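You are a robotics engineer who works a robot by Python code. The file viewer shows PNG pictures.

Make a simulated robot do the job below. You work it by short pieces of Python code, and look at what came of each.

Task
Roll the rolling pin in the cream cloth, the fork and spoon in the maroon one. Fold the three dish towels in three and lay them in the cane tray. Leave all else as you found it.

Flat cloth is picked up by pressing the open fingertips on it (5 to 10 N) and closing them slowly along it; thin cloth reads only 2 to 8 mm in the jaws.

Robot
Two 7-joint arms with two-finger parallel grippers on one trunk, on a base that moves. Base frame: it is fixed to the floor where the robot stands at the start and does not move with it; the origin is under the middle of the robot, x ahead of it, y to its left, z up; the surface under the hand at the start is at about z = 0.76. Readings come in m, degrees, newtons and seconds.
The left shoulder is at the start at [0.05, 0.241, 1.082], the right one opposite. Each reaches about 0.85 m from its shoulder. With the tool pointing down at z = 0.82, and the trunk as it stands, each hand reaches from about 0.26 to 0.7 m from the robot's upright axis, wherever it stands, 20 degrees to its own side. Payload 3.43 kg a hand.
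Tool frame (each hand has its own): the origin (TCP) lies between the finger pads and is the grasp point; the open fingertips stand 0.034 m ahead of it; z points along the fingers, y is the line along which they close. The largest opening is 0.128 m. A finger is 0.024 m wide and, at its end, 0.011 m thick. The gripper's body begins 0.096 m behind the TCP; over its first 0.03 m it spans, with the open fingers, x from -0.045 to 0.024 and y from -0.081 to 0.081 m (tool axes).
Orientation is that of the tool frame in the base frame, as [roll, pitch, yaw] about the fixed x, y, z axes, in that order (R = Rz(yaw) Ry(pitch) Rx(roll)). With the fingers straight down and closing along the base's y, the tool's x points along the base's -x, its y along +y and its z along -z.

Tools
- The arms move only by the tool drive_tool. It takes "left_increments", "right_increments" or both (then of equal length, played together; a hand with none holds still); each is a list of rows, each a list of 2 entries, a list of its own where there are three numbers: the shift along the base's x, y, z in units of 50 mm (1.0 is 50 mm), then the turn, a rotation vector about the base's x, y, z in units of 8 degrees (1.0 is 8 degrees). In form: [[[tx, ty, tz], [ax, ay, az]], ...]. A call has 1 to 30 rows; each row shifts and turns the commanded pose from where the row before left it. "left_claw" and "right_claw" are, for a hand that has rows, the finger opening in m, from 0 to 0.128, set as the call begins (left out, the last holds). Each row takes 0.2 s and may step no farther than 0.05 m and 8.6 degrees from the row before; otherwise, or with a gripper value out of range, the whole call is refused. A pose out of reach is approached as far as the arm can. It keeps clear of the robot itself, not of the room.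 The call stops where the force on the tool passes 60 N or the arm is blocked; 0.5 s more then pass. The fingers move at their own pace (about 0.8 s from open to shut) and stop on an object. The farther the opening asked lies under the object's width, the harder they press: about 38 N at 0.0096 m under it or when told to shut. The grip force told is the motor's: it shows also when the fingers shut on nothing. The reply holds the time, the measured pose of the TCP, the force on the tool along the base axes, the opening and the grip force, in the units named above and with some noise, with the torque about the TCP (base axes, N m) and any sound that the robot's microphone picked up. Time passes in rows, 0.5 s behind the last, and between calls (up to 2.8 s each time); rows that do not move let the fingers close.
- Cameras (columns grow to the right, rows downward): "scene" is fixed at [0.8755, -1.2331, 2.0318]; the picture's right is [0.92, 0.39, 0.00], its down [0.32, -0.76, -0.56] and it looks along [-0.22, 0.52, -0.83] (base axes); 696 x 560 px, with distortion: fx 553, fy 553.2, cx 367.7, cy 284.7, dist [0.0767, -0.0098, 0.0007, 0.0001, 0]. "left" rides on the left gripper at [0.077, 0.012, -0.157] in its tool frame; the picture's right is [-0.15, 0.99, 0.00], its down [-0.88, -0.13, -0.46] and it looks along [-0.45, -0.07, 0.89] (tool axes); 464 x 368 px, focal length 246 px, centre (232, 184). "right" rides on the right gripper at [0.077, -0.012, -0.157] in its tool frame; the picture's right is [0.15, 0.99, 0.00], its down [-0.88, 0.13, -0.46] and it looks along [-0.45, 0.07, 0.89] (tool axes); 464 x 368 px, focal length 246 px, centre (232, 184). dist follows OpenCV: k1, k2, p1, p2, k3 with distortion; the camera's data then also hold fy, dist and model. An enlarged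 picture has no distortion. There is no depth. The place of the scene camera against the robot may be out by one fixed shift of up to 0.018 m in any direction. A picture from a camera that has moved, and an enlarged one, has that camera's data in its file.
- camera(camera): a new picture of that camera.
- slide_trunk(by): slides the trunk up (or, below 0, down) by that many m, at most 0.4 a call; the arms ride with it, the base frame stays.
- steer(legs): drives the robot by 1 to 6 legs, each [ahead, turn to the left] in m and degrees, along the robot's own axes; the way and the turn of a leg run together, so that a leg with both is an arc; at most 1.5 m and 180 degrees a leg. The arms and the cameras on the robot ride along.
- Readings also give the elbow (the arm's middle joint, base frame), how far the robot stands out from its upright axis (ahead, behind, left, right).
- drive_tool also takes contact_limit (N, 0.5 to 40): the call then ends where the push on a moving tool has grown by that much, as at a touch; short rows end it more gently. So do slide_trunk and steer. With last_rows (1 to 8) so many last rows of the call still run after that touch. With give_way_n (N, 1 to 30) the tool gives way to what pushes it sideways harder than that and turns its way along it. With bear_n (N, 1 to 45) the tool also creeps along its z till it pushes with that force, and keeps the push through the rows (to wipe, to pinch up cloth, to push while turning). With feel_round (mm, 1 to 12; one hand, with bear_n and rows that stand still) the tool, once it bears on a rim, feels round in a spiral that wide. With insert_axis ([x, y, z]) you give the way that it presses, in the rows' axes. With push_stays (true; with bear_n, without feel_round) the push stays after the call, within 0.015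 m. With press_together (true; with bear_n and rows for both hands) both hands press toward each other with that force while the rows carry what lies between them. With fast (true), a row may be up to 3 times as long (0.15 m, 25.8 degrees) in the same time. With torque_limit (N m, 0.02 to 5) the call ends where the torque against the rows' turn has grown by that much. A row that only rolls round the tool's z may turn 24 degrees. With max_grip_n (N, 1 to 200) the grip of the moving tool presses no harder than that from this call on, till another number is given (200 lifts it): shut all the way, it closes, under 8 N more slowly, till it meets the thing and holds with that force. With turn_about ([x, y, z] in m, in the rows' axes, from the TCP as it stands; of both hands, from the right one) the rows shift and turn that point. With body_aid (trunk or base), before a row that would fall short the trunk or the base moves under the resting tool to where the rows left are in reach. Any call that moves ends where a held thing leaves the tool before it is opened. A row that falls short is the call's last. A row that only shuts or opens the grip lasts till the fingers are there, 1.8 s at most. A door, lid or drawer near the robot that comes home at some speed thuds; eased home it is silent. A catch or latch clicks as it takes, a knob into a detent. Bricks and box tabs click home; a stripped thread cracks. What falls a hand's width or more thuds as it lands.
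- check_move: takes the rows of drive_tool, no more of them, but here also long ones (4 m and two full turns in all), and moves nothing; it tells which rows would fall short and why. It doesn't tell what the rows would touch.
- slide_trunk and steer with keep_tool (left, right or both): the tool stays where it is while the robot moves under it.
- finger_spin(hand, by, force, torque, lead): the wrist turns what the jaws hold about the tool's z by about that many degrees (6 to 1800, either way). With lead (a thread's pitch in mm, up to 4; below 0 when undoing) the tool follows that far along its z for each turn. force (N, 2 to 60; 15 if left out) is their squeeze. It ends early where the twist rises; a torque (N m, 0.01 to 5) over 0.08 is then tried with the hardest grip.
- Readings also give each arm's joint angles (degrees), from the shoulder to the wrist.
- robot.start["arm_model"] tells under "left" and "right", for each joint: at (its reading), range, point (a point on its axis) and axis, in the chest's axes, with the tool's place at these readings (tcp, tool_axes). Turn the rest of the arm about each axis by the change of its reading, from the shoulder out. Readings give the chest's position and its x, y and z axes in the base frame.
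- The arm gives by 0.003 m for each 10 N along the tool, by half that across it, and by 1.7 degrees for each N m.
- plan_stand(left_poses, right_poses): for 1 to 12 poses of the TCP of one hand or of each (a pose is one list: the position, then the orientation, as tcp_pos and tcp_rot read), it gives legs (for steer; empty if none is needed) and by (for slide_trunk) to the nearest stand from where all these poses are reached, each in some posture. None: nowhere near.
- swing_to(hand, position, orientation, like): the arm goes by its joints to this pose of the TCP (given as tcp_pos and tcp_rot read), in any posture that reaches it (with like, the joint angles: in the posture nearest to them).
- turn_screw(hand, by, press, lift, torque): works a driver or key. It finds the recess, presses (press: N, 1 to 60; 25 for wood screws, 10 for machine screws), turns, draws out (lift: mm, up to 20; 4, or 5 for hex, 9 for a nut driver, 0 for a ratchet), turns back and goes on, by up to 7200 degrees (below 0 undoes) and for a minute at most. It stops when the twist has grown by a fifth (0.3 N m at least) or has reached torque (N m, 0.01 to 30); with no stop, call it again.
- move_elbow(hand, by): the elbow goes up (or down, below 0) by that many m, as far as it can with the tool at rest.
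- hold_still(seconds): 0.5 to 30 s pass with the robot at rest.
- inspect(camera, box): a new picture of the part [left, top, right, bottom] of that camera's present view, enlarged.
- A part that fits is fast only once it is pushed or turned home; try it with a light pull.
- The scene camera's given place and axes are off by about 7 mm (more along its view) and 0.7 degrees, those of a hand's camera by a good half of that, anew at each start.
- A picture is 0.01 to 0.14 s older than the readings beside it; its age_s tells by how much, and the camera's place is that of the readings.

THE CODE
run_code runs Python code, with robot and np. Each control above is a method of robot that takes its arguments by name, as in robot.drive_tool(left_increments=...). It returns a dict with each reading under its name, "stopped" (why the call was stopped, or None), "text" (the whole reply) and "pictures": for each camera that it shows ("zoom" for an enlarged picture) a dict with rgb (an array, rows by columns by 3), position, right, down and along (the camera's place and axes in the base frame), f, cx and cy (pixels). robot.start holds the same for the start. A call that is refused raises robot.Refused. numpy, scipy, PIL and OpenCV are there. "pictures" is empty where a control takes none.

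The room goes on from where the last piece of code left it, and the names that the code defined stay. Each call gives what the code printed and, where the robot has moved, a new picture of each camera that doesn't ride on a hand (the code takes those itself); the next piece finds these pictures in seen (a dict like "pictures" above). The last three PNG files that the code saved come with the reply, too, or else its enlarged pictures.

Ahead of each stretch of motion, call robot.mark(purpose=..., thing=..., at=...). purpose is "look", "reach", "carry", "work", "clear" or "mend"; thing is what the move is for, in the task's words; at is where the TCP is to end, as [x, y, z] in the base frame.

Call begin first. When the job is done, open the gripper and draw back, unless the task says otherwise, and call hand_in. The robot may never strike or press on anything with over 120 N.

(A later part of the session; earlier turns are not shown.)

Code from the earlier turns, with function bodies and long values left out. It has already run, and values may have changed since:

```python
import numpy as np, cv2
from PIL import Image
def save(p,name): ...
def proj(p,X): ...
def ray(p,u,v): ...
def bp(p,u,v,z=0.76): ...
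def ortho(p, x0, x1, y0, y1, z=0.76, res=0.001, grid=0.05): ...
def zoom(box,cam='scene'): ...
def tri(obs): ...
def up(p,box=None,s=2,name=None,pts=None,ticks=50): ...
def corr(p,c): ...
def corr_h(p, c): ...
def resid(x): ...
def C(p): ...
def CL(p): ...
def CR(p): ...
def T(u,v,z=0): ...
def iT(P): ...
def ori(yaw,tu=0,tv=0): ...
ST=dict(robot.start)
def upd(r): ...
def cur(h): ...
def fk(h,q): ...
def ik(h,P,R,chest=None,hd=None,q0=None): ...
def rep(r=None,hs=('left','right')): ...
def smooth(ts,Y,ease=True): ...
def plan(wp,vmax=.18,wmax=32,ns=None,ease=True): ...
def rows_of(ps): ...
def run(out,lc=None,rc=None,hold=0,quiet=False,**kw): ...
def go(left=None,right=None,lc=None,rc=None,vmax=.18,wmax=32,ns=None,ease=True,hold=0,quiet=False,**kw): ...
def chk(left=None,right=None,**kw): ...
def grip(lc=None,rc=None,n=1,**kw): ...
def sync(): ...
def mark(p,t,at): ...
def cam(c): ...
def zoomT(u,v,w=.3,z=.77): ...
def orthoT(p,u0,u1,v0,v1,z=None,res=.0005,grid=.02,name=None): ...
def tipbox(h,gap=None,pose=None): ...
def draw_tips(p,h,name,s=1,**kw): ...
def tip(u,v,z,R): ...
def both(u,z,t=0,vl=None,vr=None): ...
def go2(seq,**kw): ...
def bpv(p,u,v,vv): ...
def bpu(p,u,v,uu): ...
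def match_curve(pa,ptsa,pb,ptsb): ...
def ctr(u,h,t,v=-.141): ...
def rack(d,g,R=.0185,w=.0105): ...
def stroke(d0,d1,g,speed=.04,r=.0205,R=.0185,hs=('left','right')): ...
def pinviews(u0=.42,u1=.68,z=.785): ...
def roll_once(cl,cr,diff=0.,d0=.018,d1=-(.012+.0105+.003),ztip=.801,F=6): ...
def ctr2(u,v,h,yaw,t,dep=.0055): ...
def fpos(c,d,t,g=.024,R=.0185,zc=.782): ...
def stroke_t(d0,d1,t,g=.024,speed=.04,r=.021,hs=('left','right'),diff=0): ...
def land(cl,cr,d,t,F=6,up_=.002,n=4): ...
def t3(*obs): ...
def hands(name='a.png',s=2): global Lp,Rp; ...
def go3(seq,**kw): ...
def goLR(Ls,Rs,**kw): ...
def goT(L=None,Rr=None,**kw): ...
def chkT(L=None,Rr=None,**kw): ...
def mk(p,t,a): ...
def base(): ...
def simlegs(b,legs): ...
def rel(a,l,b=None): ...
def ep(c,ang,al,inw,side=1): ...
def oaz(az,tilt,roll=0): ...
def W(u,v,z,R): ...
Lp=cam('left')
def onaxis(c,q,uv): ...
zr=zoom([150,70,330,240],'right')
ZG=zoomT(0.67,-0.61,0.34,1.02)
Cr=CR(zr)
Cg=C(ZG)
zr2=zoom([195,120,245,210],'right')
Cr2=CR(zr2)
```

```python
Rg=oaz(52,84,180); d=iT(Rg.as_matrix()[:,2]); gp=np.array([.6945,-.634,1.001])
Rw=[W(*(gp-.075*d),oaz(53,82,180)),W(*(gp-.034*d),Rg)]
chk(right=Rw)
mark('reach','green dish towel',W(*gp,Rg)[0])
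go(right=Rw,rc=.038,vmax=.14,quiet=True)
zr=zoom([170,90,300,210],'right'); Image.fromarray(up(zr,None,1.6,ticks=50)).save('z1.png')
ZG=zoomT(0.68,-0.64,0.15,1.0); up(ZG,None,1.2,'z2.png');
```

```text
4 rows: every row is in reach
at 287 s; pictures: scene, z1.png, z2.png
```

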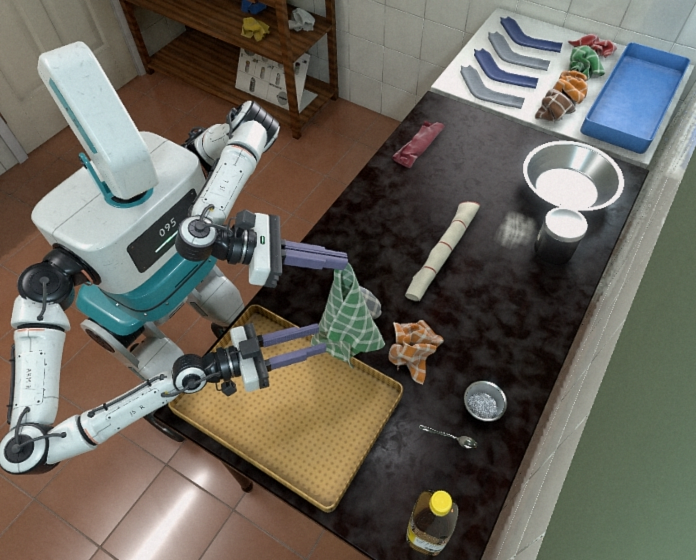

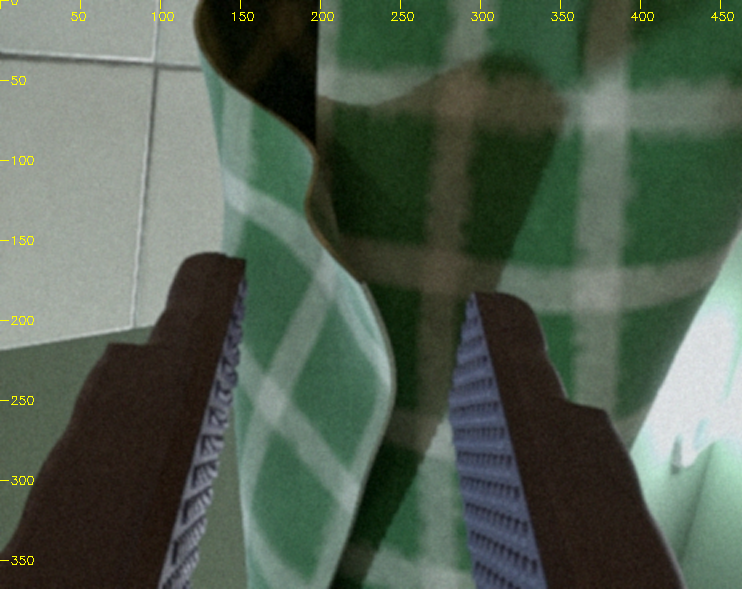

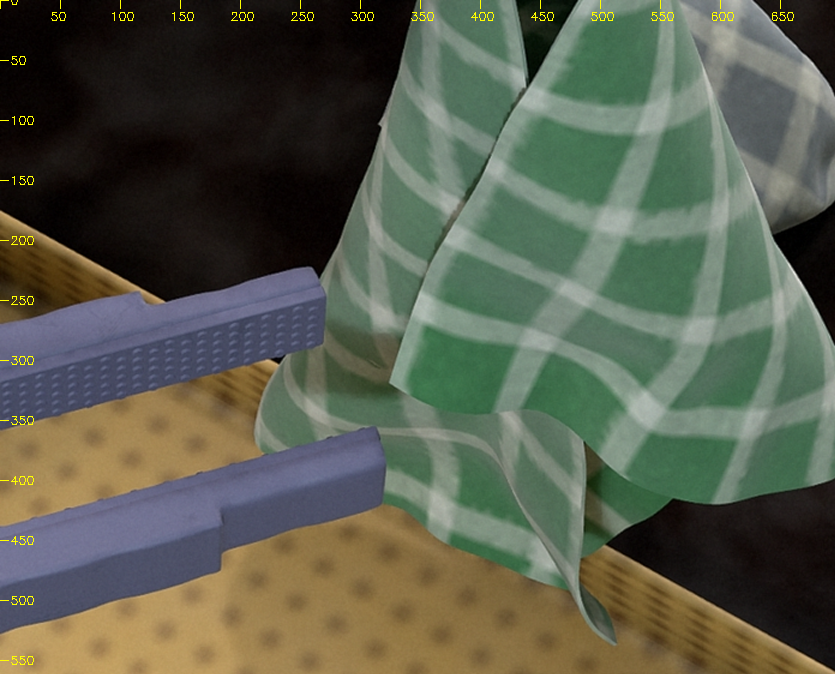

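```python
go(right=[W(*gp,Rg)],ns=[2],quiet=True)
grip(rc=0,n=2)
for az,tl in [(-50,60),(-60,60),(-70,65),(-60,50),(-45,45),(-30,40)]:
    print(az,tl,[ik('left',*W(*p,oaz(az,tl)),q0=[107,46,-65,128,62,-65,-120]) for p in [(.62,-.64,1.15),(.75,-.64,.9),(.45,-.64,.82)]])
for az,tl in [(90,45),(70,45),(60,35),(90,25)]:
    print(az,tl,[ik('right',*W(*p,oaz(az,tl,180))) for p in [(.62,-.84,1.15),(.75,-.84,.9),(.45,-.84,.82)]])
```

```text
right uvz [ 0.6738 -0.6599  1.0048] x [-0.06 -0.08 -0.99] z [ 0.61  0.78 -0.1 ] F [-1.1  1.5 -2. ] gap 0.0018 gf 38.1 q [63.4, 45.7, -66.7, 112.9, 43.2, -18.9, 30.8]
t 289.3 ["right joints allow a turn about the tool's z of: [210.0, -340.0]"]
-50 60 [(array([ 101.,   42.,  -62.,  113.,   86.,  -65., -152.]), np.float64(0.0), np.float64(0.0)), (array([  79.,   40.,  -83.,   96.,   71.,  -32., -168.]), np.float64(0.0), np.float64(0.0)), (array([  98.,   35., -144.,  141.,  -27.,  -53.,  -65.]), np.float64(45.6), np.float64(3.6))]
-60 60 [(array([  95.,   41.,  -55.,  107.,   95.,  -66., -169.]), np.float64(0.0), np.float64(0.0)), (array([ 108.,   34., -124.,   96.,   90.,   -4., -169.]), np.float64(16.6), np.float64(5.7)), (array([ 103.,   45., -144.,  141.,  -30.,  -33.,  -70.]), np.float64(25.2), np.float64(2.7))]
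-70 65 [(array([  82.,   37.,  -41.,  111.,   90.,  -69., -169.]), np.float64(25.0), np.float64(6.9)), (array([ 107.,   30., -131.,   77.,   20.,   30., -101.]), np.float64(0.0), np.float64(0.0)), (array([  60.,   67.,  -97.,  140.,   26.,  -16., -148.]), np.float64(0.0), np.float64(0.0))]
-60 50 [(array([  93.,   29.,  -44.,   98.,   90.,  -87., -169.]), np.float64(0.7), np.float64(0.2)), (array([ 105.,   33., -114.,   95.,   90.,  -23., -169.]), np.float64(21.3), np.float64(7.1)), (array([ 117.,   34., -144.,  141.,   -3.,  -29.,  -75.]), np.float64(27.8), np.float64(2.9))]
-45 45 [(array([ 109.,   31.,  -63.,  100.,   92.,  -83., -150.]), np.float64(0.0), np.float64(0.0)), (array([  85.,   31.,  -80.,   90.,   73.,  -54., -163.]), np.float64(0.0), np.float64(0.0)), (array([ 132.,    4., -144.,  141.,   11.,  -41.,  -42.]), np.float64(43.2), np.float64(3.6))]
-30 40 [(array([ 115.,   24.,  -68.,   96.,   88.,  -91., -134.]), np.float64(0.0), np.float64(0.0)), (array([  89.,   25.,  -84.,   90.,   65.,  -64., -140.]), np.float64(0.0), np.float64(0.0)), (array([ 151.,  -20., -136.,  141.,   32.,  -36.,  -16.]), np.float64(27.5), np.float64(2.9))]
90 45 [(array([  99.,   39.,  -47.,   61.,  116., -112.,  -47.]), np.float64(0.0), np.float64(0.0)), (array([  82.,   22.,  -41.,   25.,   90., -101.,  -86.]), np.float64(0.0), np.float64(0.0)), (array([ 54.,  85., -66., 123., 123., -58., -68.]), np.float64(0.0), np.float64(0.0))]
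70 45 [(array([  95.,   47.,  -43.,   81.,  110., -101.,  -23.]), np.float64(0.0), np.float64(0.0)), (array([ 70.,  39., -48.,  64.,  99., -81., -53.]), np.float64(0.0), np.float64(0.0)), (array([ 62.,  96., -79., 136., 112., -40., -47.]), np.float64(0.0), np.float64(0.0))]
60 35 [(array([ 103.,   44.,  -50.,   82.,  105., -105.,  -11.]), np.float64(0.0), np.float64(0.0)), (array([ 77.,  41., -58.,  72.,  92., -80., -34.]), np.float64(0.0), np.float64(0.0)), (array([ 10.,  92., -20., 141.,  92., -48., -14.]), np.float64(7.5), np.float64(1.1))]
90 25 [(array([ 121.,   33.,  -82.,   55.,  123., -112.,  -52.]), np.float64(0.0), np.float64(0.0)), (array([  87.,   20.,  -55.,   35.,   84., -101.,  -75.]), np.float64(0.0), np.float64(0.0)), (array([ 65.,  75., -66., 130., 101., -74., -39.]), np.float64(0.0), np.float64(0.0))]
at 289 s; pictures: scene
```

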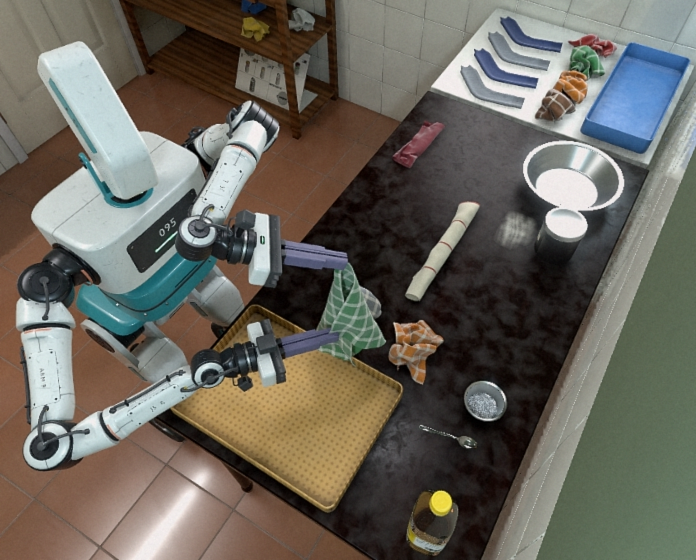

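```python
Lw=[W(.665,-.612,1.178,oaz(-5,62)),W(.64,-.638,1.16,oaz(-48,55))]
Rw=[W(.665,-.76,1.05,oaz(62,66,180)),W(.64,-.838,1.16,oaz(75,48,180))]
chk(left=Lw,right=Rw,wmax=36)
mark('work','green dish towel',Rw[-1][0])
go(left=Lw,right=Rw,lc=0,rc=0,wmax=36,hold=3)
S=cam('scene')
ZG=zoomT(0.64,-0.74,0.42,1.02); up(ZG,None,1.5,'z2.png'); hands()
```

```text
14 rows: every row is in reach
left uvz [ 0.6214 -0.6179  1.1764] x [ 0.38 -0.42  0.82] z [ 0.55 -0.61 -0.57] F [ 1.1 -0.2  0.4] gap 0.0022 gf 38.0 q [119.5, 41.3, -82.3, 104.6, 98.1, -58.1, -154.7]
right uvz [ 0.6333 -0.8619  1.1832] x [-0.18 -0.65 -0.74] z [ 0.19  0.72 -0.67] F [ 1.3  1.7 -0.8] gap 0.0018 gf 38.6 q [111.2, 49.9, -72.2, 71.3, 128.2, -91.0, -38.3]
t 293.8 ["left joints allow a turn about the tool's z of: [10.0, -360.0]", "right joints allow a turn about the tool's z of: [220.0, -140.0]"]
at 295 s; pictures: scene, z2.png, a.png
```

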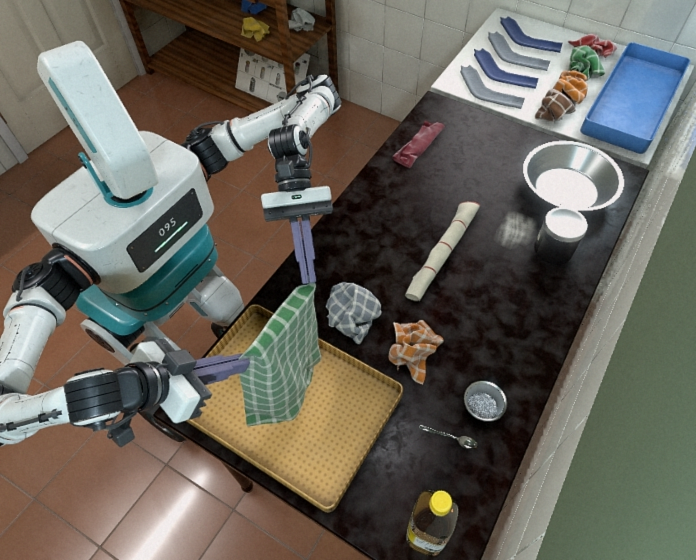

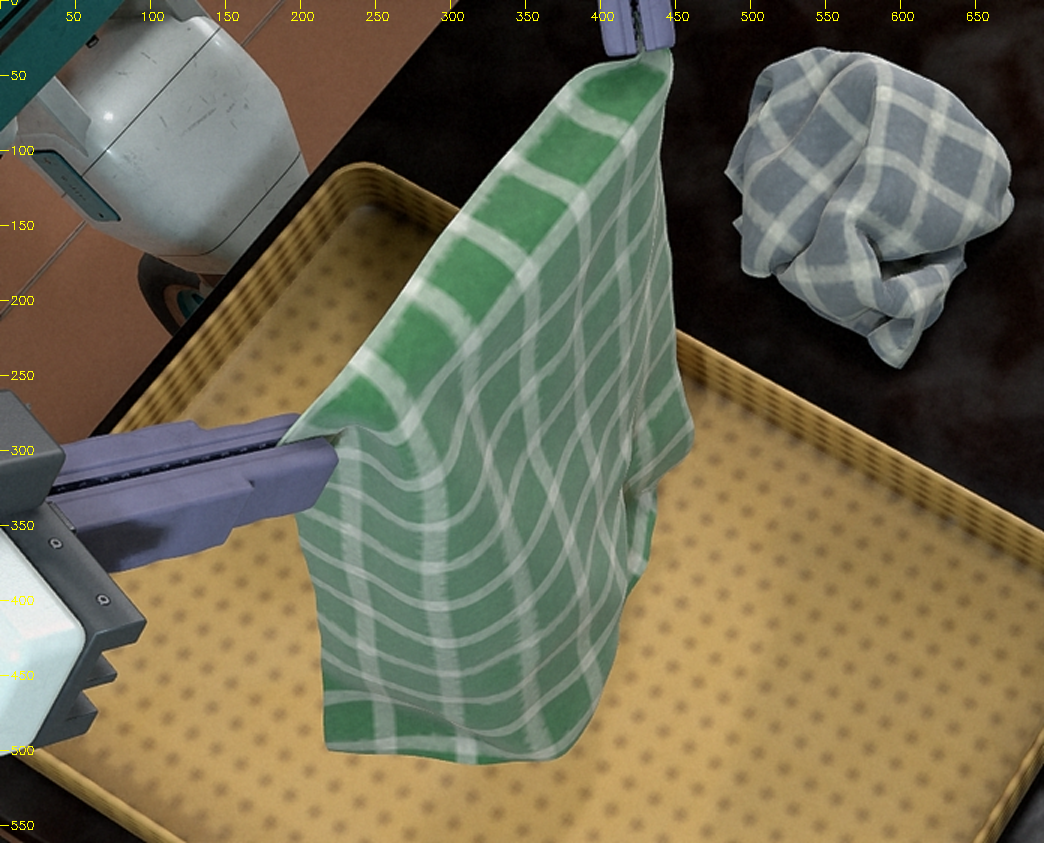

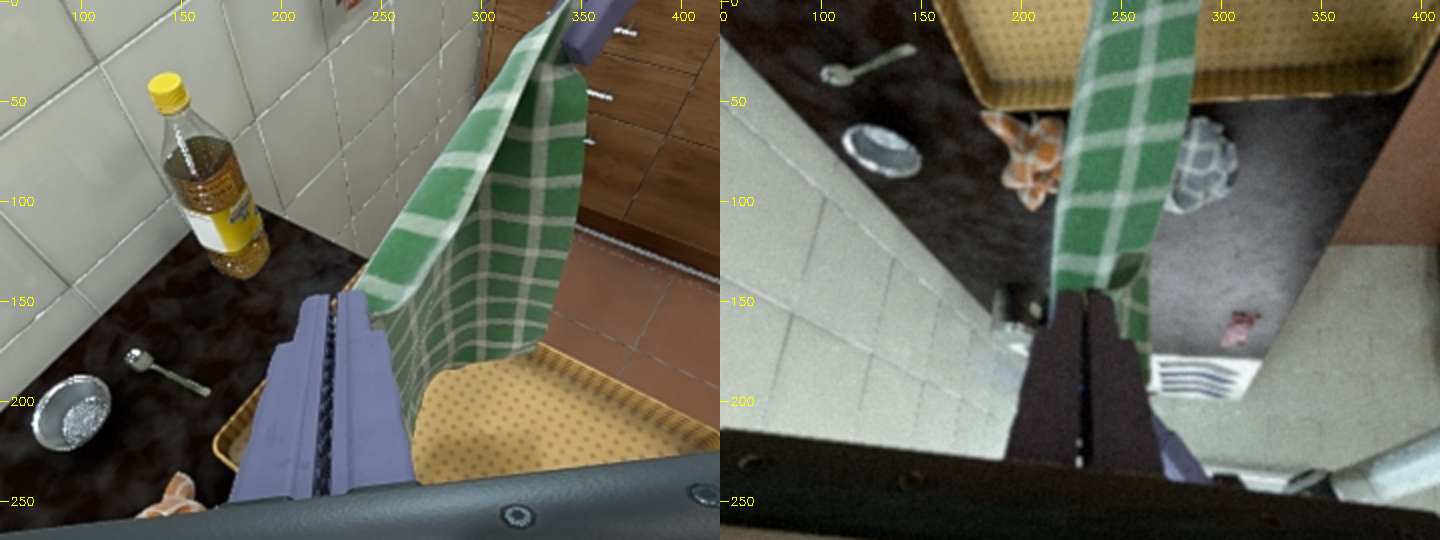

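```python
zl=zoom([220,0,380,200],'left'); up(zl,None,2.2,'z1.png')
Rp=cam('right'); up(Rp,[150,0,350,200],4,'z3.png')
Cg=C(ZG); Cl=CL(Lp)
print('bottom R corner',t3((Cg,217,498),(Cl,331,169)))
print('top edge'); match_curve(Cg,[(378,58),(338,105),(303,147),(272,192),(233,239)],Cl,[(246,156),(262,148),(280,125),(297,100),(312,68),(325,38),(340,0)])
```

```text
bottom R corner (array([ 0.5982, -0.8567,  0.881 ]), np.float64(0.0051))
top edge
(378, 58) [ 0.6267 -0.6674  1.1568] 0.0
(338, 105) [ 0.6271 -0.705   1.1591] 0.0
(303, 147) [ 0.6302 -0.7393  1.166 ] 0.0
(272, 192) [ 0.636  -0.7724  1.1728] 0.0
(233, 239) [ 0.6426 -0.8099  1.1873] 0.0
at 296 s; pictures: z1.png, z3.png
```

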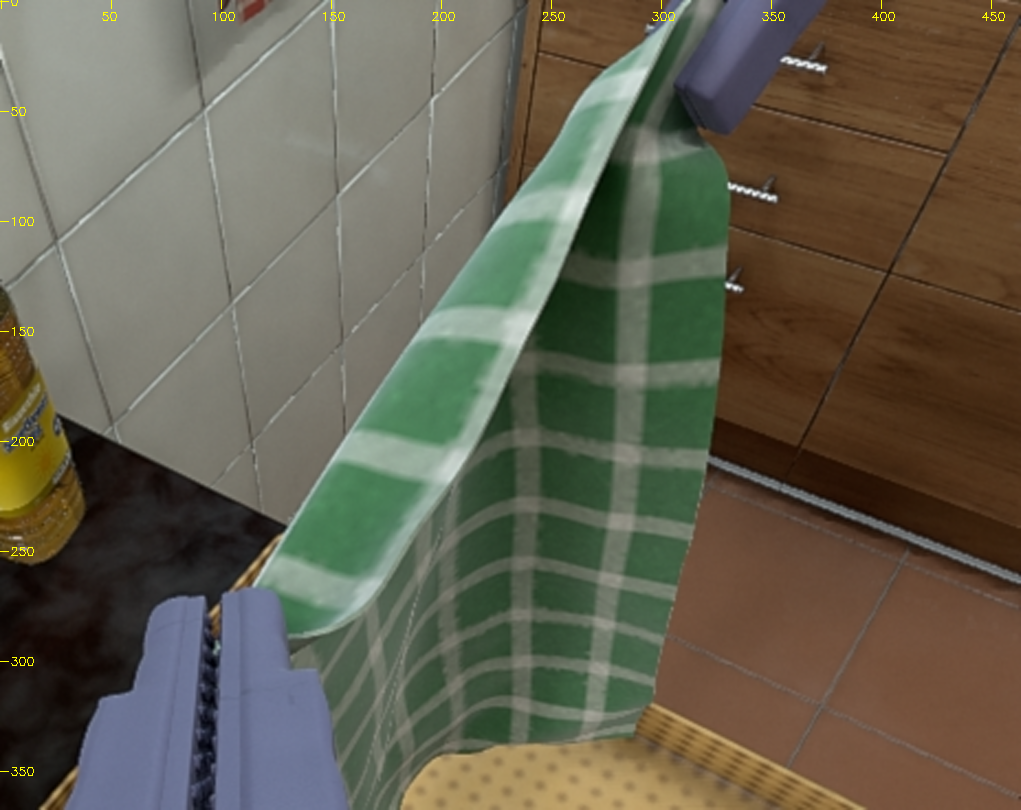

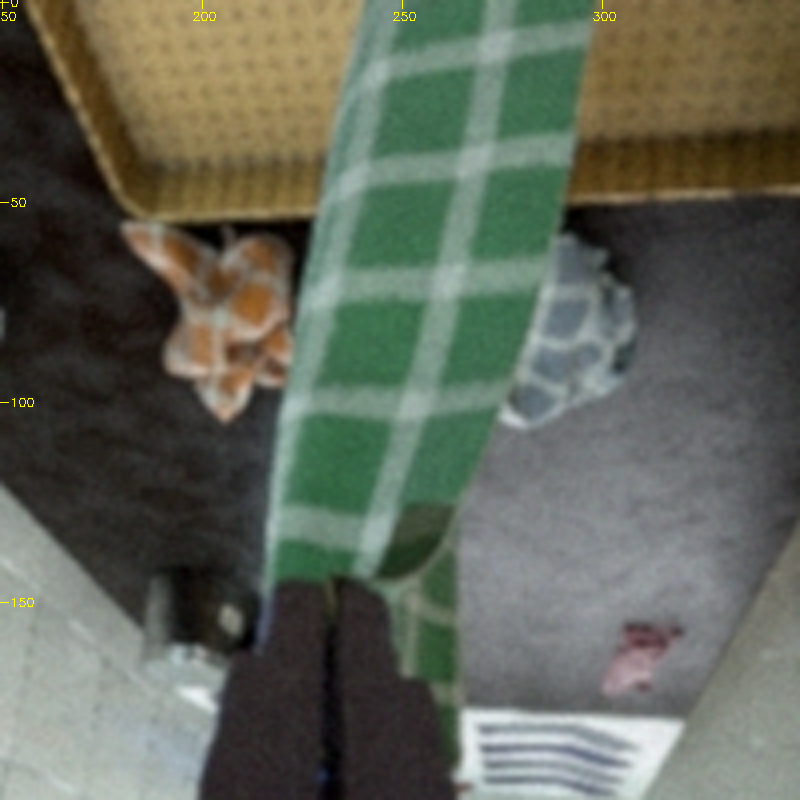

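```python
def lowest(R):
    M=R.as_matrix(); pts=[(x,y,-.13-dz) for x in(-.045,.024) for y in(-.081,.081) for dz in (0,.03)]+[(.10,y,-.19) for y in(-.03,.03)]
    P=np.array([iT(M@np.array(p)) for p in pts]); i=P[:,2].argmin(); return P[i].round(3)
q0=ST['left_joint angles']
for yw,tu,tv in [(-40,-5,-40),(-30,-10,-35),(-20,-10,-30),(-10,-10,-30),(-30,0,-45),(-45,10,-45)]:
    R=ori(yw,tu,tv); print('L',yw,tu,tv,lowest(R),[ik('left',*W(*p,R),q0=q0) for p in [(.65,-.635,.80),(.53,-.635,.87),(.68,-.635,.96)]])
for yw,tu,tv in [(270,-25,20),(270,-30,10),(270,-15,30),(270,0,40)]:
    R=ori(yw,tu,tv); print('R',yw,tu,tv,lowest(R),[ik('right',*W(*p,R)) for p in [(.65,-.845,.80),(.53,-.845,.87),(.68,-.845,.96)]])
```

```text
L -40 -5 -40 [0.025 0.153 0.039] [(array([  62.,   27.,  -58.,   83.,   90.,  -77., -169.]), np.float64(20.4), np.float64(5.4)), (array([  91.,   45.,  -92.,  109.,  115.,  -56., -164.]), np.float64(0.0), np.float64(0.0)), (array([  76.,   17.,  -42.,   69.,   90.,  -97., -169.]), np.float64(13.6), np.float64(2.9))]
L -30 -10 -35 [0.018 0.15  0.052] [(array([  65.,   19.,  -54.,   67.,   90.,  -88., -169.]), np.float64(3.4), np.float64(0.8)), (array([  93.,   40.,  -93.,  102.,  119.,  -63., -154.]), np.float64(0.0), np.float64(0.0)), (array([  87.,   13.,  -57.,   50.,  101.,  -99., -169.]), np.float64(0.0), np.float64(0.0))]
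L -20 -10 -30 [0.003 0.145 0.068] [(array([  85.,   22.,  -90.,   64.,  116.,  -74., -162.]), np.float64(0.0), np.float64(0.0)), (array([  97.,   36.,  -95.,  101.,  119.,  -66., -141.]), np.float64(0.0), np.float64(0.0)), (array([  98.,   13.,  -83.,   47.,  120.,  -93., -162.]), np.float64(0.0), np.float64(0.0))]
L -10 -10 -30 [0.055 0.128 0.067] [(array([  85.,   22.,  -91.,   64.,  117.,  -73., -152.]), np.float64(0.0), np.float64(0.0)), (array([  98.,   36.,  -97.,  101.,  120.,  -65., -131.]), np.float64(0.0), np.float64(0.0)), (array([  99.,   13.,  -84.,   47.,  121.,  -92., -152.]), np.float64(0.0), np.float64(0.0))]
L -30 0 -45 [0.002 0.157 0.026] [(array([  56.,   28.,  -51.,   83.,   90.,  -74., -169.]), np.float64(5.1), np.float64(1.4)), (array([  90.,   50.,  -93.,  114.,  113.,  -47., -155.]), np.float64(0.0), np.float64(0.0)), (array([  88.,   30.,  -72.,   71.,  116.,  -75., -169.]), np.float64(0.0), np.float64(0.0))]
L -45 10 -45 [0.011 0.156 0.031] [(array([  72.,   41.,  -82.,   99.,   90.,  -46., -169.]), np.float64(14.8), np.float64(4.7)), (array([  92.,   53.,  -97.,  124.,   96.,  -39., -158.]), np.float64(0.0), np.float64(0.0)), (array([  73.,   30.,  -50.,   90.,   90.,  -78., -169.]), np.float64(11.5), np.float64(3.0))]
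R 270 -25 20 [ 0.126 -0.06   0.069] [(array([  85.,   18.,  -90.,   28.,  114., -106.,  -78.]), np.float64(0.0), np.float64(0.0)), (array([  92.,   47.,  -89.,   84.,  122., -100.,  -50.]), np.float64(0.0), np.float64(0.0)), (array([ 108.,   11., -139.,   22.,  161., -112.,  -82.]), np.float64(20.9), np.float64(3.5))]
R 270 -30 10 [ 0.134 -0.042  0.066] [(array([  88.,    3., -123.,    8.,  134., -112.,  -85.]), np.float64(7.2), np.float64(1.0)), (array([  94.,   38.,  -92.,   78.,  120., -107.,  -47.]), np.float64(0.0), np.float64(0.0)), (array([ 111.,    8., -144.,   26.,  158., -112.,  -79.]), np.float64(36.0), np.float64(6.2))]
R 270 -15 30 [ 0.109 -0.08   0.076] [(array([ 83.,  35., -86.,  53., 119., -92., -73.]), np.float64(0.0), np.float64(0.0)), (array([ 89.,  58., -86.,  95., 123., -88., -54.]), np.float64(0.0), np.float64(0.0)), (array([  99.,   23.,  -84.,   30.,  119., -111.,  -74.]), np.float64(0.0), np.float64(0.0))]
R 270 0 40 [ 0.03  -0.199  0.081] [(array([ 77.,  51., -82.,  75., 121., -72., -75.]), np.float64(0.0), np.float64(0.0)), (array([ 86.,  72., -86., 108., 123., -69., -61.]), np.float64(0.0), np.float64(0.0)), (array([ 93.,  44., -78.,  63., 123., -89., -67.]), np.float64(0.0), np.float64(0.0))]
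at 296 s; pictures: none, as the robot has not moved
```

```python
vl,vr=-.640,-.848
oL1=ori(-42,18,-44); oR1=oaz(82,46,180); oL2=ori(-33,8,-40); oR2=ori(267,2,40)
Lw=[W(.505,vl,1.115,oL1),W(.495,vl,1.062,oL1),W(.56,vl,1.01,oL2),W(.665,vl,.965,oL2)]
Rw=[W(.505,vr,1.115,oR1),W(.495,vr,1.062,oR1),W(.56,vr,1.01,oR2),W(.665,vr,.965,oR2)]
chk(left=Lw,right=Rw,vmax=.13)
```

```text
16 rows: every row is in reach
at 296 s; pictures: scene
```

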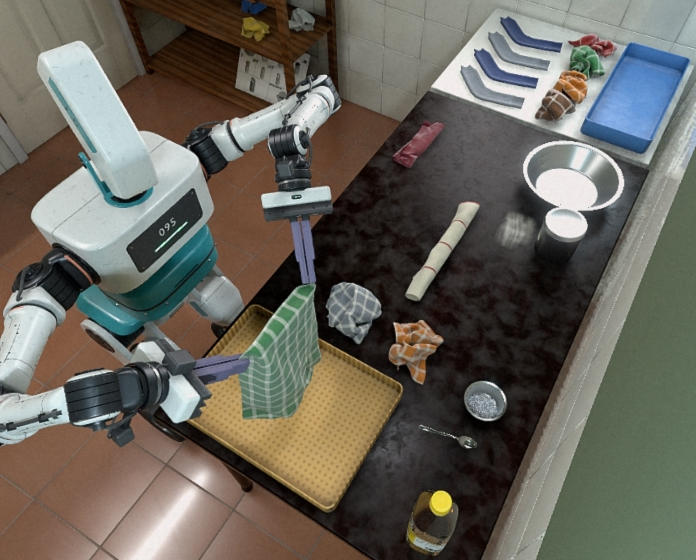

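```python
mark('work','green dish towel',Rw[-1][0])
go(left=Lw,right=Rw,lc=0,rc=0,vmax=.13,hold=2)
S=cam('scene')
ZG=zoomT(0.60,-0.74,0.42,0.84); up(ZG,None,1.5,'z2.png'); Lp=cam('left'); Rp=cam('right')
Image.fromarray(np.hstack([up(Lp,[100,0,464,270],2),up(Rp,[100,0,464,270],2)])).save('a.png')
```

```text
left uvz [ 0.6603 -0.6179  0.9867] x [ 0.8  -0.38  0.46] z [ 0.13 -0.64 -0.76] F [ 1.1 -0.1 -0.4] gap 0.0022 gf 38.0 q [99.3, 34.7, -87.9, 85.6, 116.6, -61.7, -164.7]
right uvz [ 0.6634 -0.8687  0.9913] x [-0.04 -0.76 -0.64] z [ 0.04  0.64 -0.76] F [-0.  -0.4  0.5] gap 0.0018 gf 38.1 q [94.2, 49.5, -78.9, 71.8, 123.9, -85.7, -61.5]
t 299.2 ["left joints allow a turn about the tool's z of: [10.0, -360.0]", "right joints allow a turn about the tool's z of: [250.0, -110.0]"]
at 300 s; pictures: scene, z2.png, a.png
```

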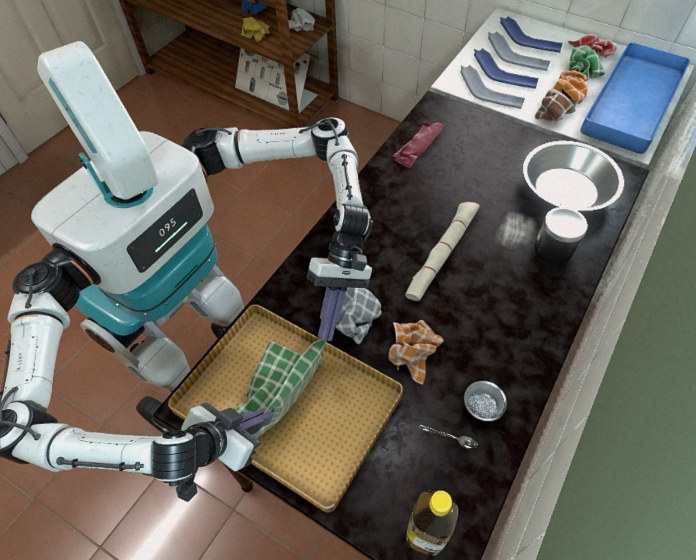

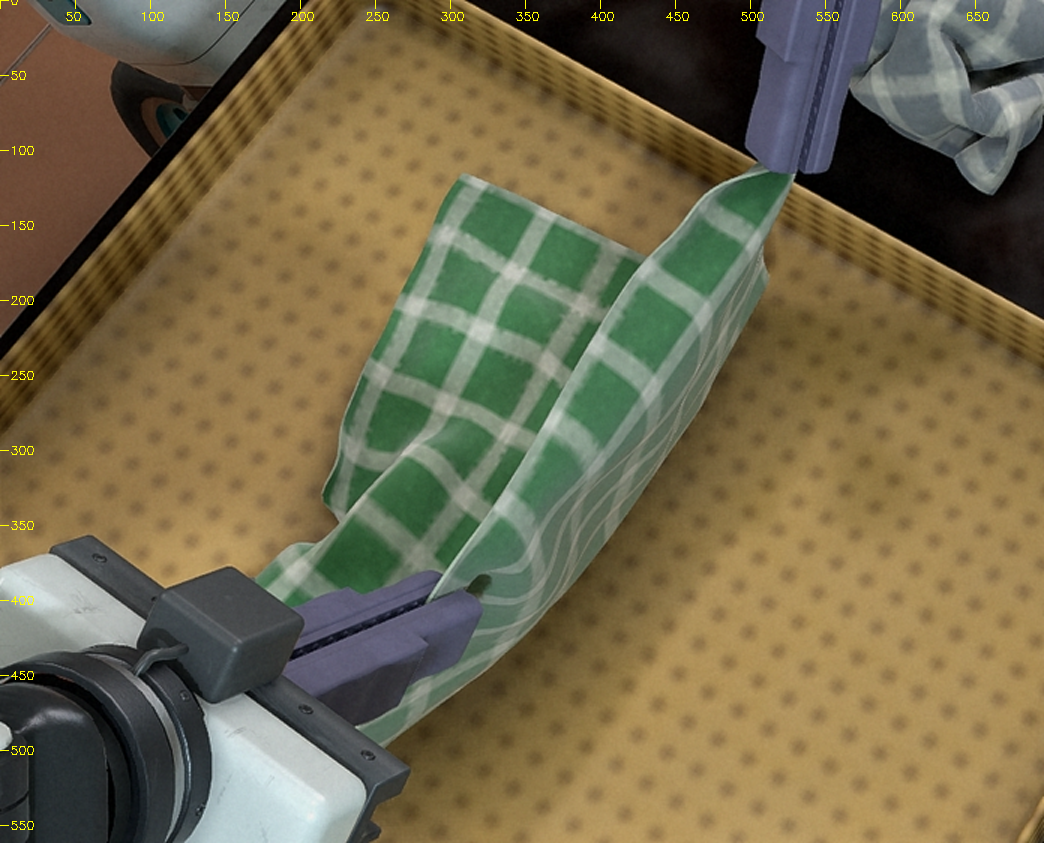

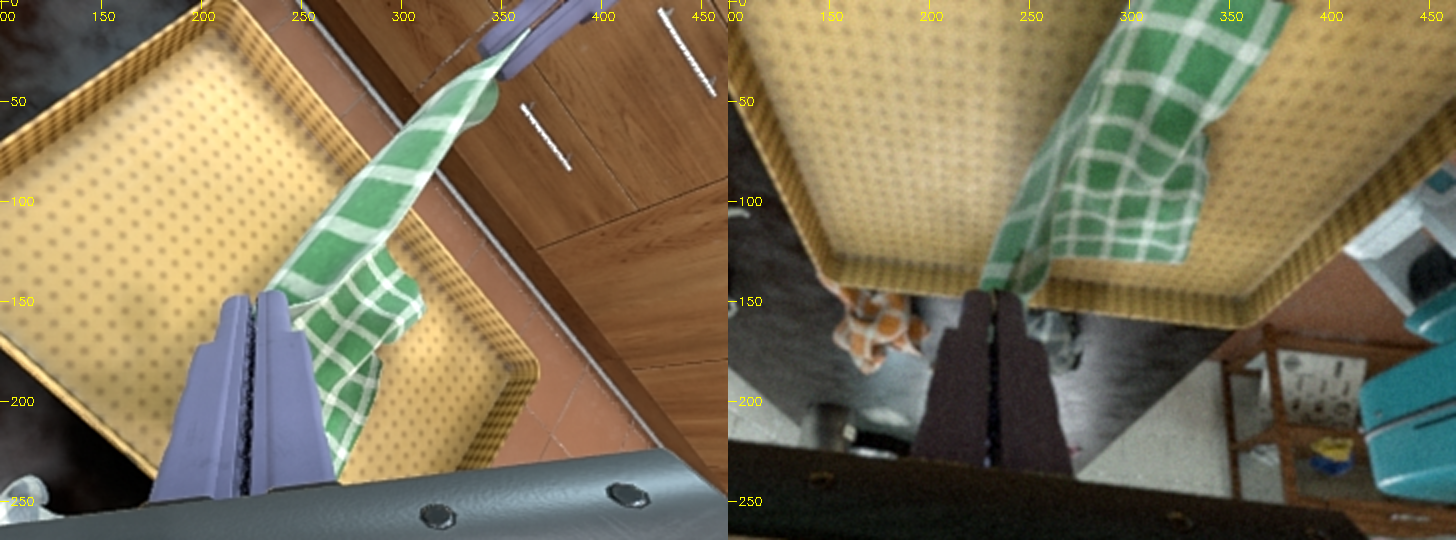

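```python
zl=zoom([230,100,340,220],'left'); up(zl,None,2,'z1.png')
zr=zoom([260,0,400,140],'right'); up(zr,None,2,'z3.png')
z2=zoomT(0.55,-0.78,0.2,0.775); up(z2,None,1.3,'z2.png');
```

```text
at 300 s; pictures: z1.png, z3.png, z2.png
```

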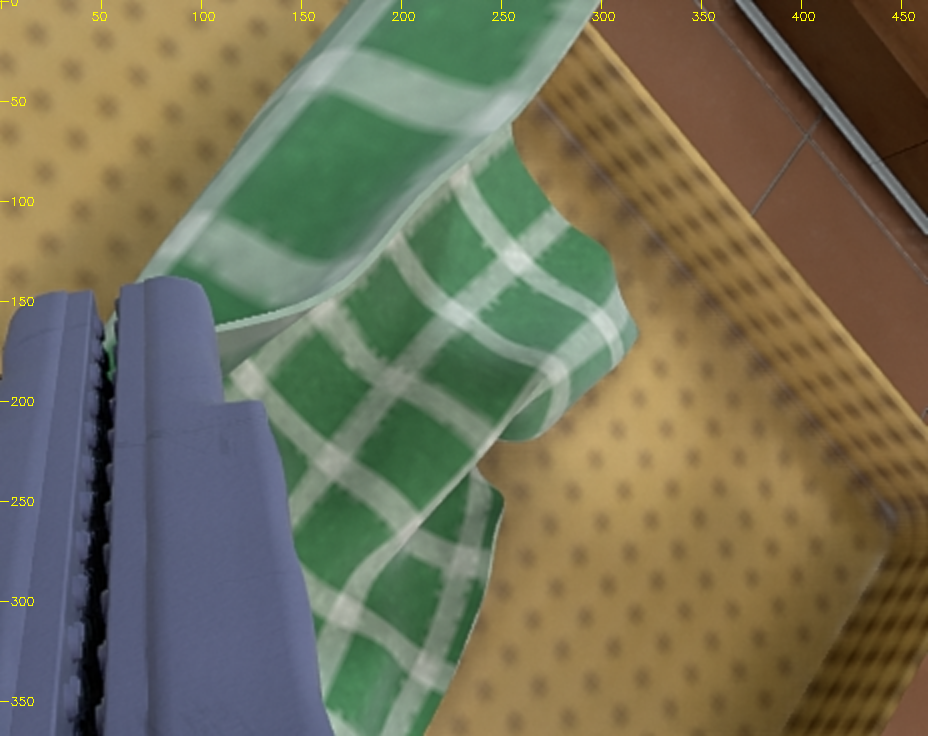

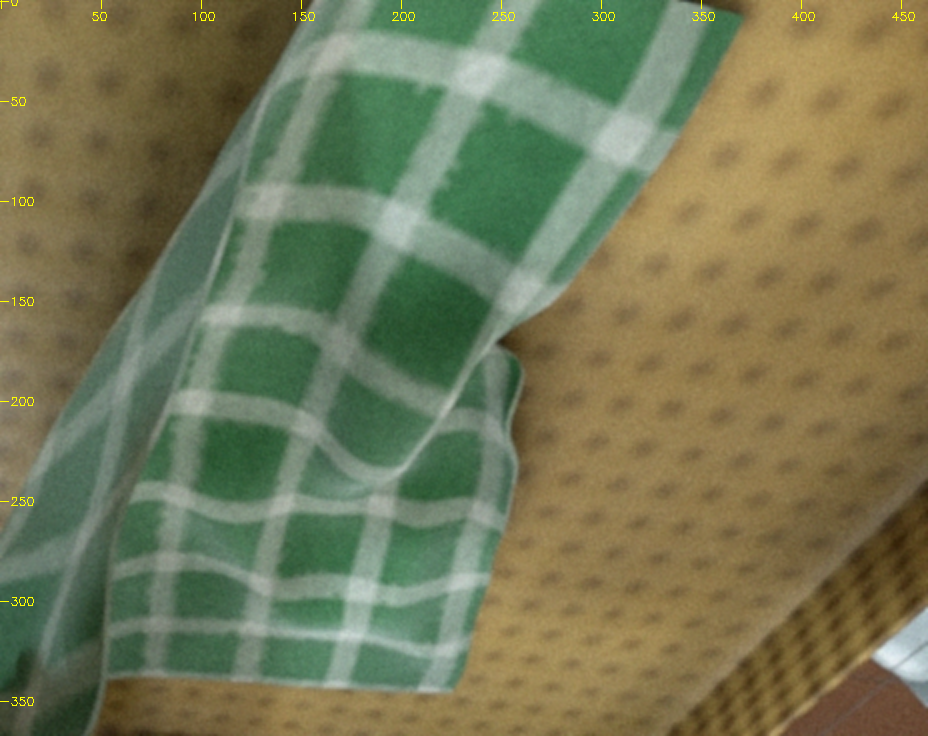

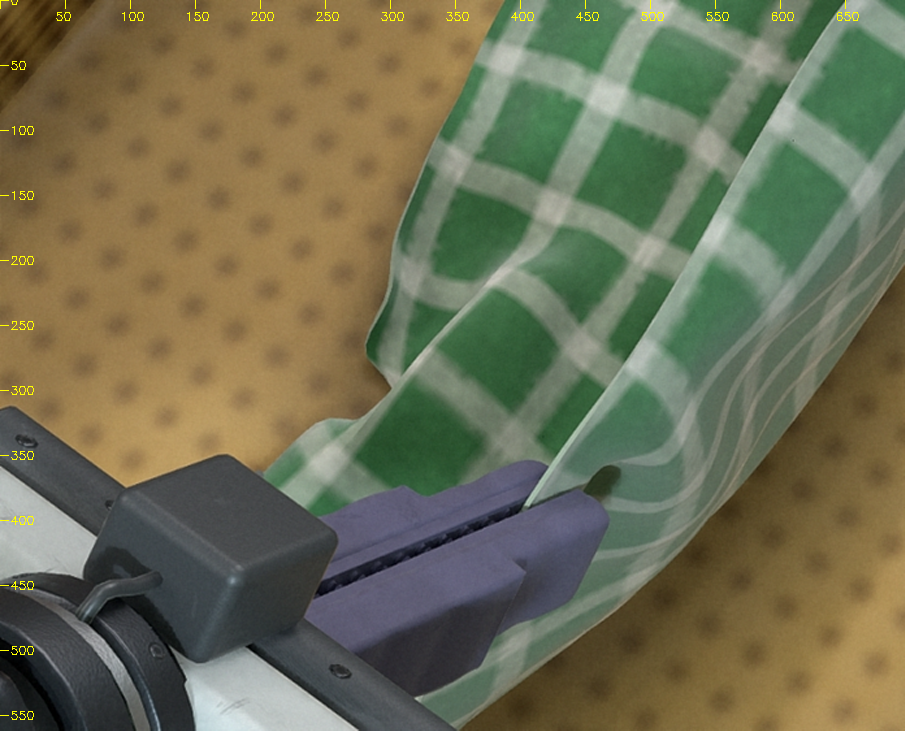

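```python
Cg=C(ZG); Cl=CL(zl); Cr=CR(zr); C2=C(z2); CRp=CR(Rp)
print('L corner',t3((Cg,308,117),(Cr,226,344)))
print('R corner',iT(bp(Cr,370,8,.766)),iT(bp(Cl,255,62,.766)))
print('X a',t3((Cl,301,166),(C2,252,353)))
print('X b',t3((Cl,277,186),(Cr,258,143)),t3((Cl,301,166),(Cr,310,70)))
print('hem knee',t3((Cl,251,250),(C2,282,268)),t3((Cr,261,183),(C2,282,268)))
for q in [(345,165),(310,217),(280,265)]: pass
for a,b in [((299,158),(222,323)),((275,203),(229,290))]: print(t3((Cg,*a),(Cr,*b)))
print(iT(bp(Cg,361,140,.766))-iT(bp(Cg,317,122,.766)),iT(bp(Cg,407,159,.766))-iT(bp(Cg,361,140,.766)))
up(Rp,[250,0,464,150],4,'z1.png');
```

```text
L corner (array([ 0.4793, -0.6352,  0.7639]), np.float64(0.0004))
R corner [ 0.5171 -0.8681  0.766 ] [ 0.5965 -0.8896  0.766 ]
X a (array([ 0.5494, -0.8254,  0.8116]), np.float64(0.0011))
X b (array([ 0.5435, -0.8203,  0.7901]), np.float64(0.0)) (array([ 0.5346, -0.8504,  0.7814]), np.float64(0.0003))
hem knee (array([ 0.5252, -0.7871,  0.7741]), np.float64(0.0002)) (array([ 0.5257, -0.7876,  0.7764]), np.float64(0.0002))
(array([ 0.4944, -0.6639,  0.7683]), np.float64(0.0003))
(array([ 0.5024, -0.6976,  0.7688]), np.float64(0.0011))
[0.0321 0.0042 0.    ] [ 0.0333  0.0042 -0.    ]
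at 300 s; pictures: z1.png
```

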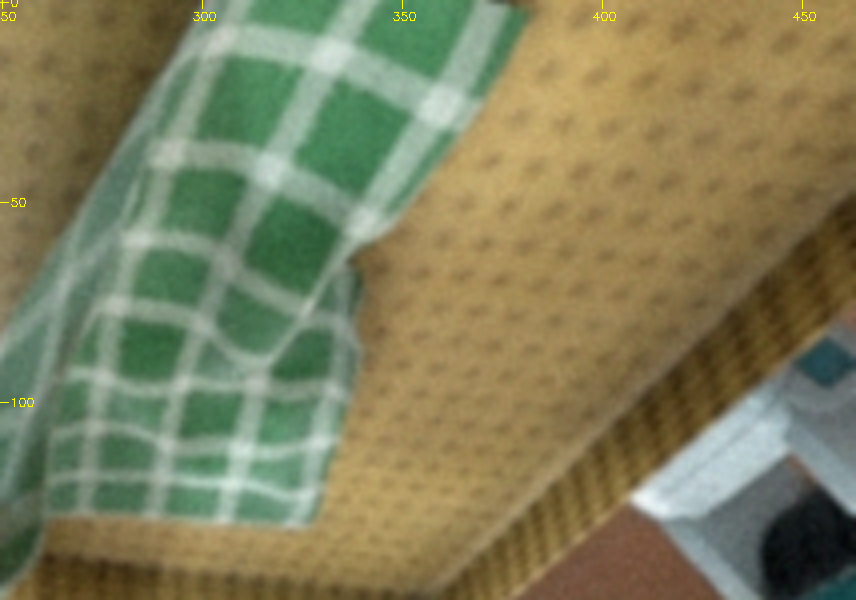

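```python
oL3=ori(-30,12,-36); oR3=ori(267,8,36)
Lw=[W(.712,vl,.950,oL3)]
Rw=[W(.712,vr,.912,oR3)]
chk(left=Lw,right=Rw,vmax=.1)
go(left=Lw,right=Rw,lc=0,rc=0,vmax=.1,hold=2,quiet=True)
def look(u=.6,v=-.74,w=.42,z=.82):
    global S,ZG,Lp,Rp,Cg,Cl,Cr
    S=cam('scene'); ZG=zoomT(u,v,w,z); up(ZG,None,1.5,'z2.png'); Lp=cam('left'); Rp=cam('right'); Cg=C(ZG); Cl=CL(Lp); Cr=CR(Rp)
    Image.fromarray(np.hstack([up(Lp,[40,0,440,270],2),up(Rp,[40,0,440,270],2)])).save('a.png')
look()
```

```text
4 rows: every row is in reach
at 302 s; pictures: scene, z2.png, a.png
```

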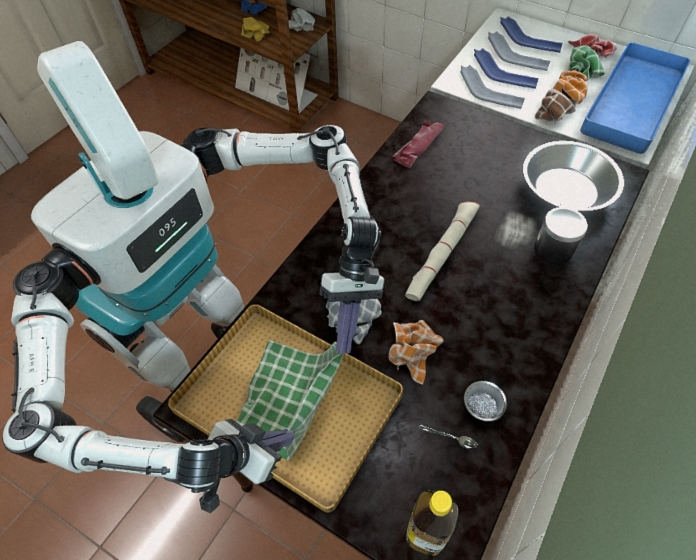

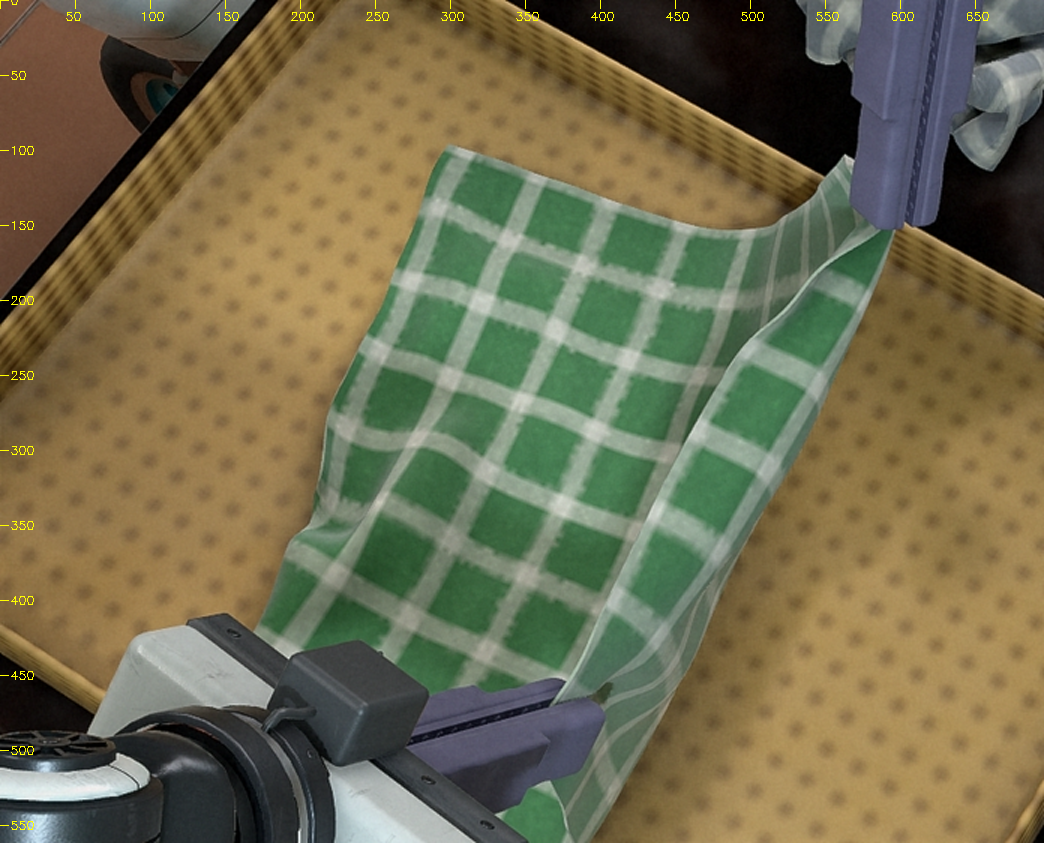

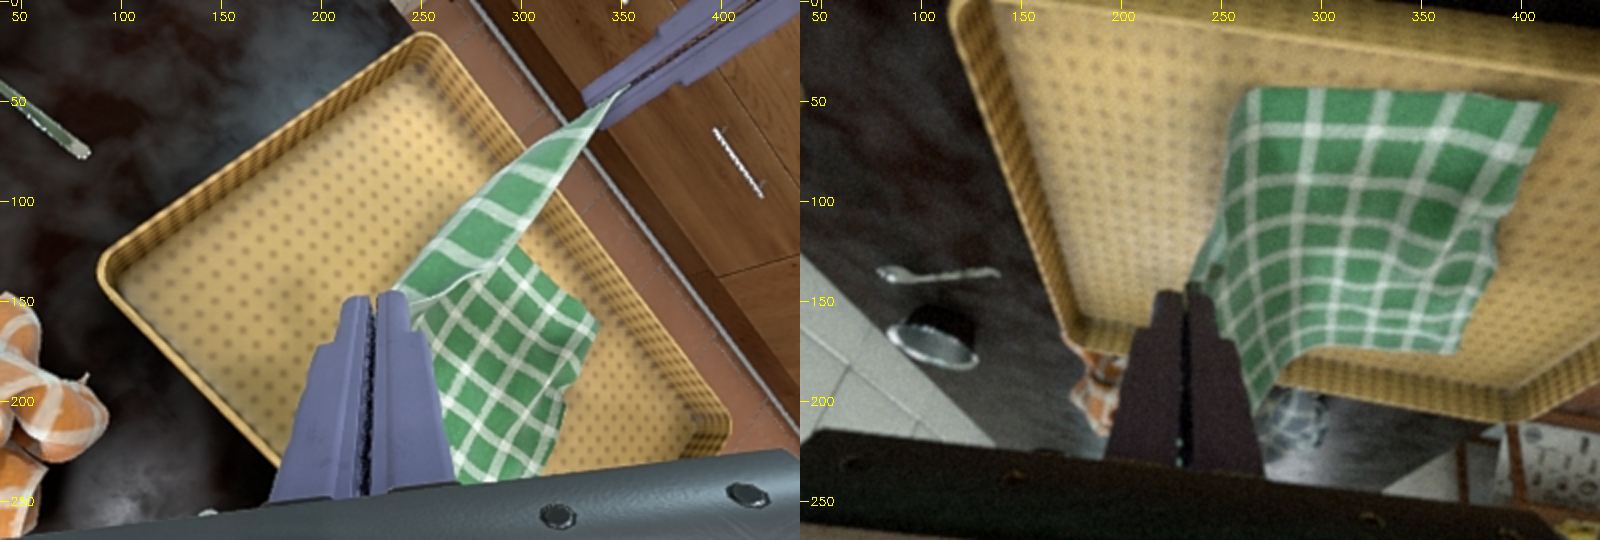

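```python
a=orthoT(Cg,.38,.80,-.92,-.56,z=.766,res=.0006); b=orthoT(Cr,.38,.80,-.92,-.56,z=.766,res=.0006)
Image.fromarray(np.hstack([a,b])).save('a.png')
print('L',t3((Cg,299,98),(Cr,366,176)),'R',t3((Cl,339,160),(Cr,418,52)))
for q in [(360,121),(407,135),(456,148),(499,153),(528,148),(550,128),(564,103)]: print(iT(bp(Cg,*q,.766)).round(3))
```

```text
L (array([ 0.4767, -0.6344,  0.763 ]), np.float64(0.0011)) R (array([ 0.5555, -0.876 ,  0.7762]), np.float64(0.001))
[ 0.52  -0.629  0.766]
[ 0.552 -0.621  0.766]
[ 0.584 -0.613  0.766]
[ 0.609 -0.602  0.766]
[ 0.623 -0.589  0.766]
[ 0.627 -0.57   0.766]
[ 0.624 -0.55   0.766]
at 302 s; pictures: a.png
```

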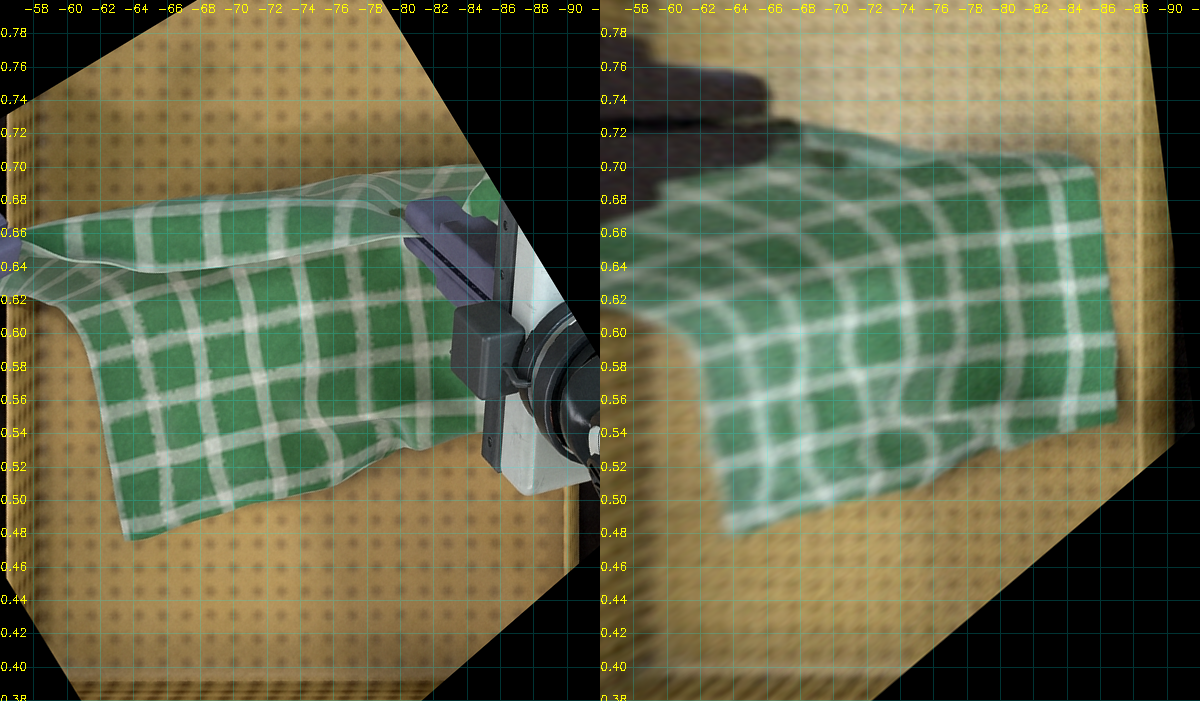

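```python
oL4=ori(-26,26,-32)
Lw=[W(.778,-.650,.962,oL4)]; Rw=[W(.716,-.845,.912,oR3)]
chk(left=Lw,right=Rw,vmax=.1)
go(left=Lw,right=Rw,lc=0,rc=0,vmax=.1,hold=2,quiet=True)
look(.62)
a=orthoT(Cg,.42,.82,-.92,-.56,z=.766,res=.0006); b=orthoT(Cr,.42,.82,-.92,-.56,z=.766,res=.0006)
Image.fromarray(np.hstack([a,b])).save('b.png')
```

```text
4 rows: every row is in reach
at 304 s; pictures: scene, z2.png, a.png, b.png
```

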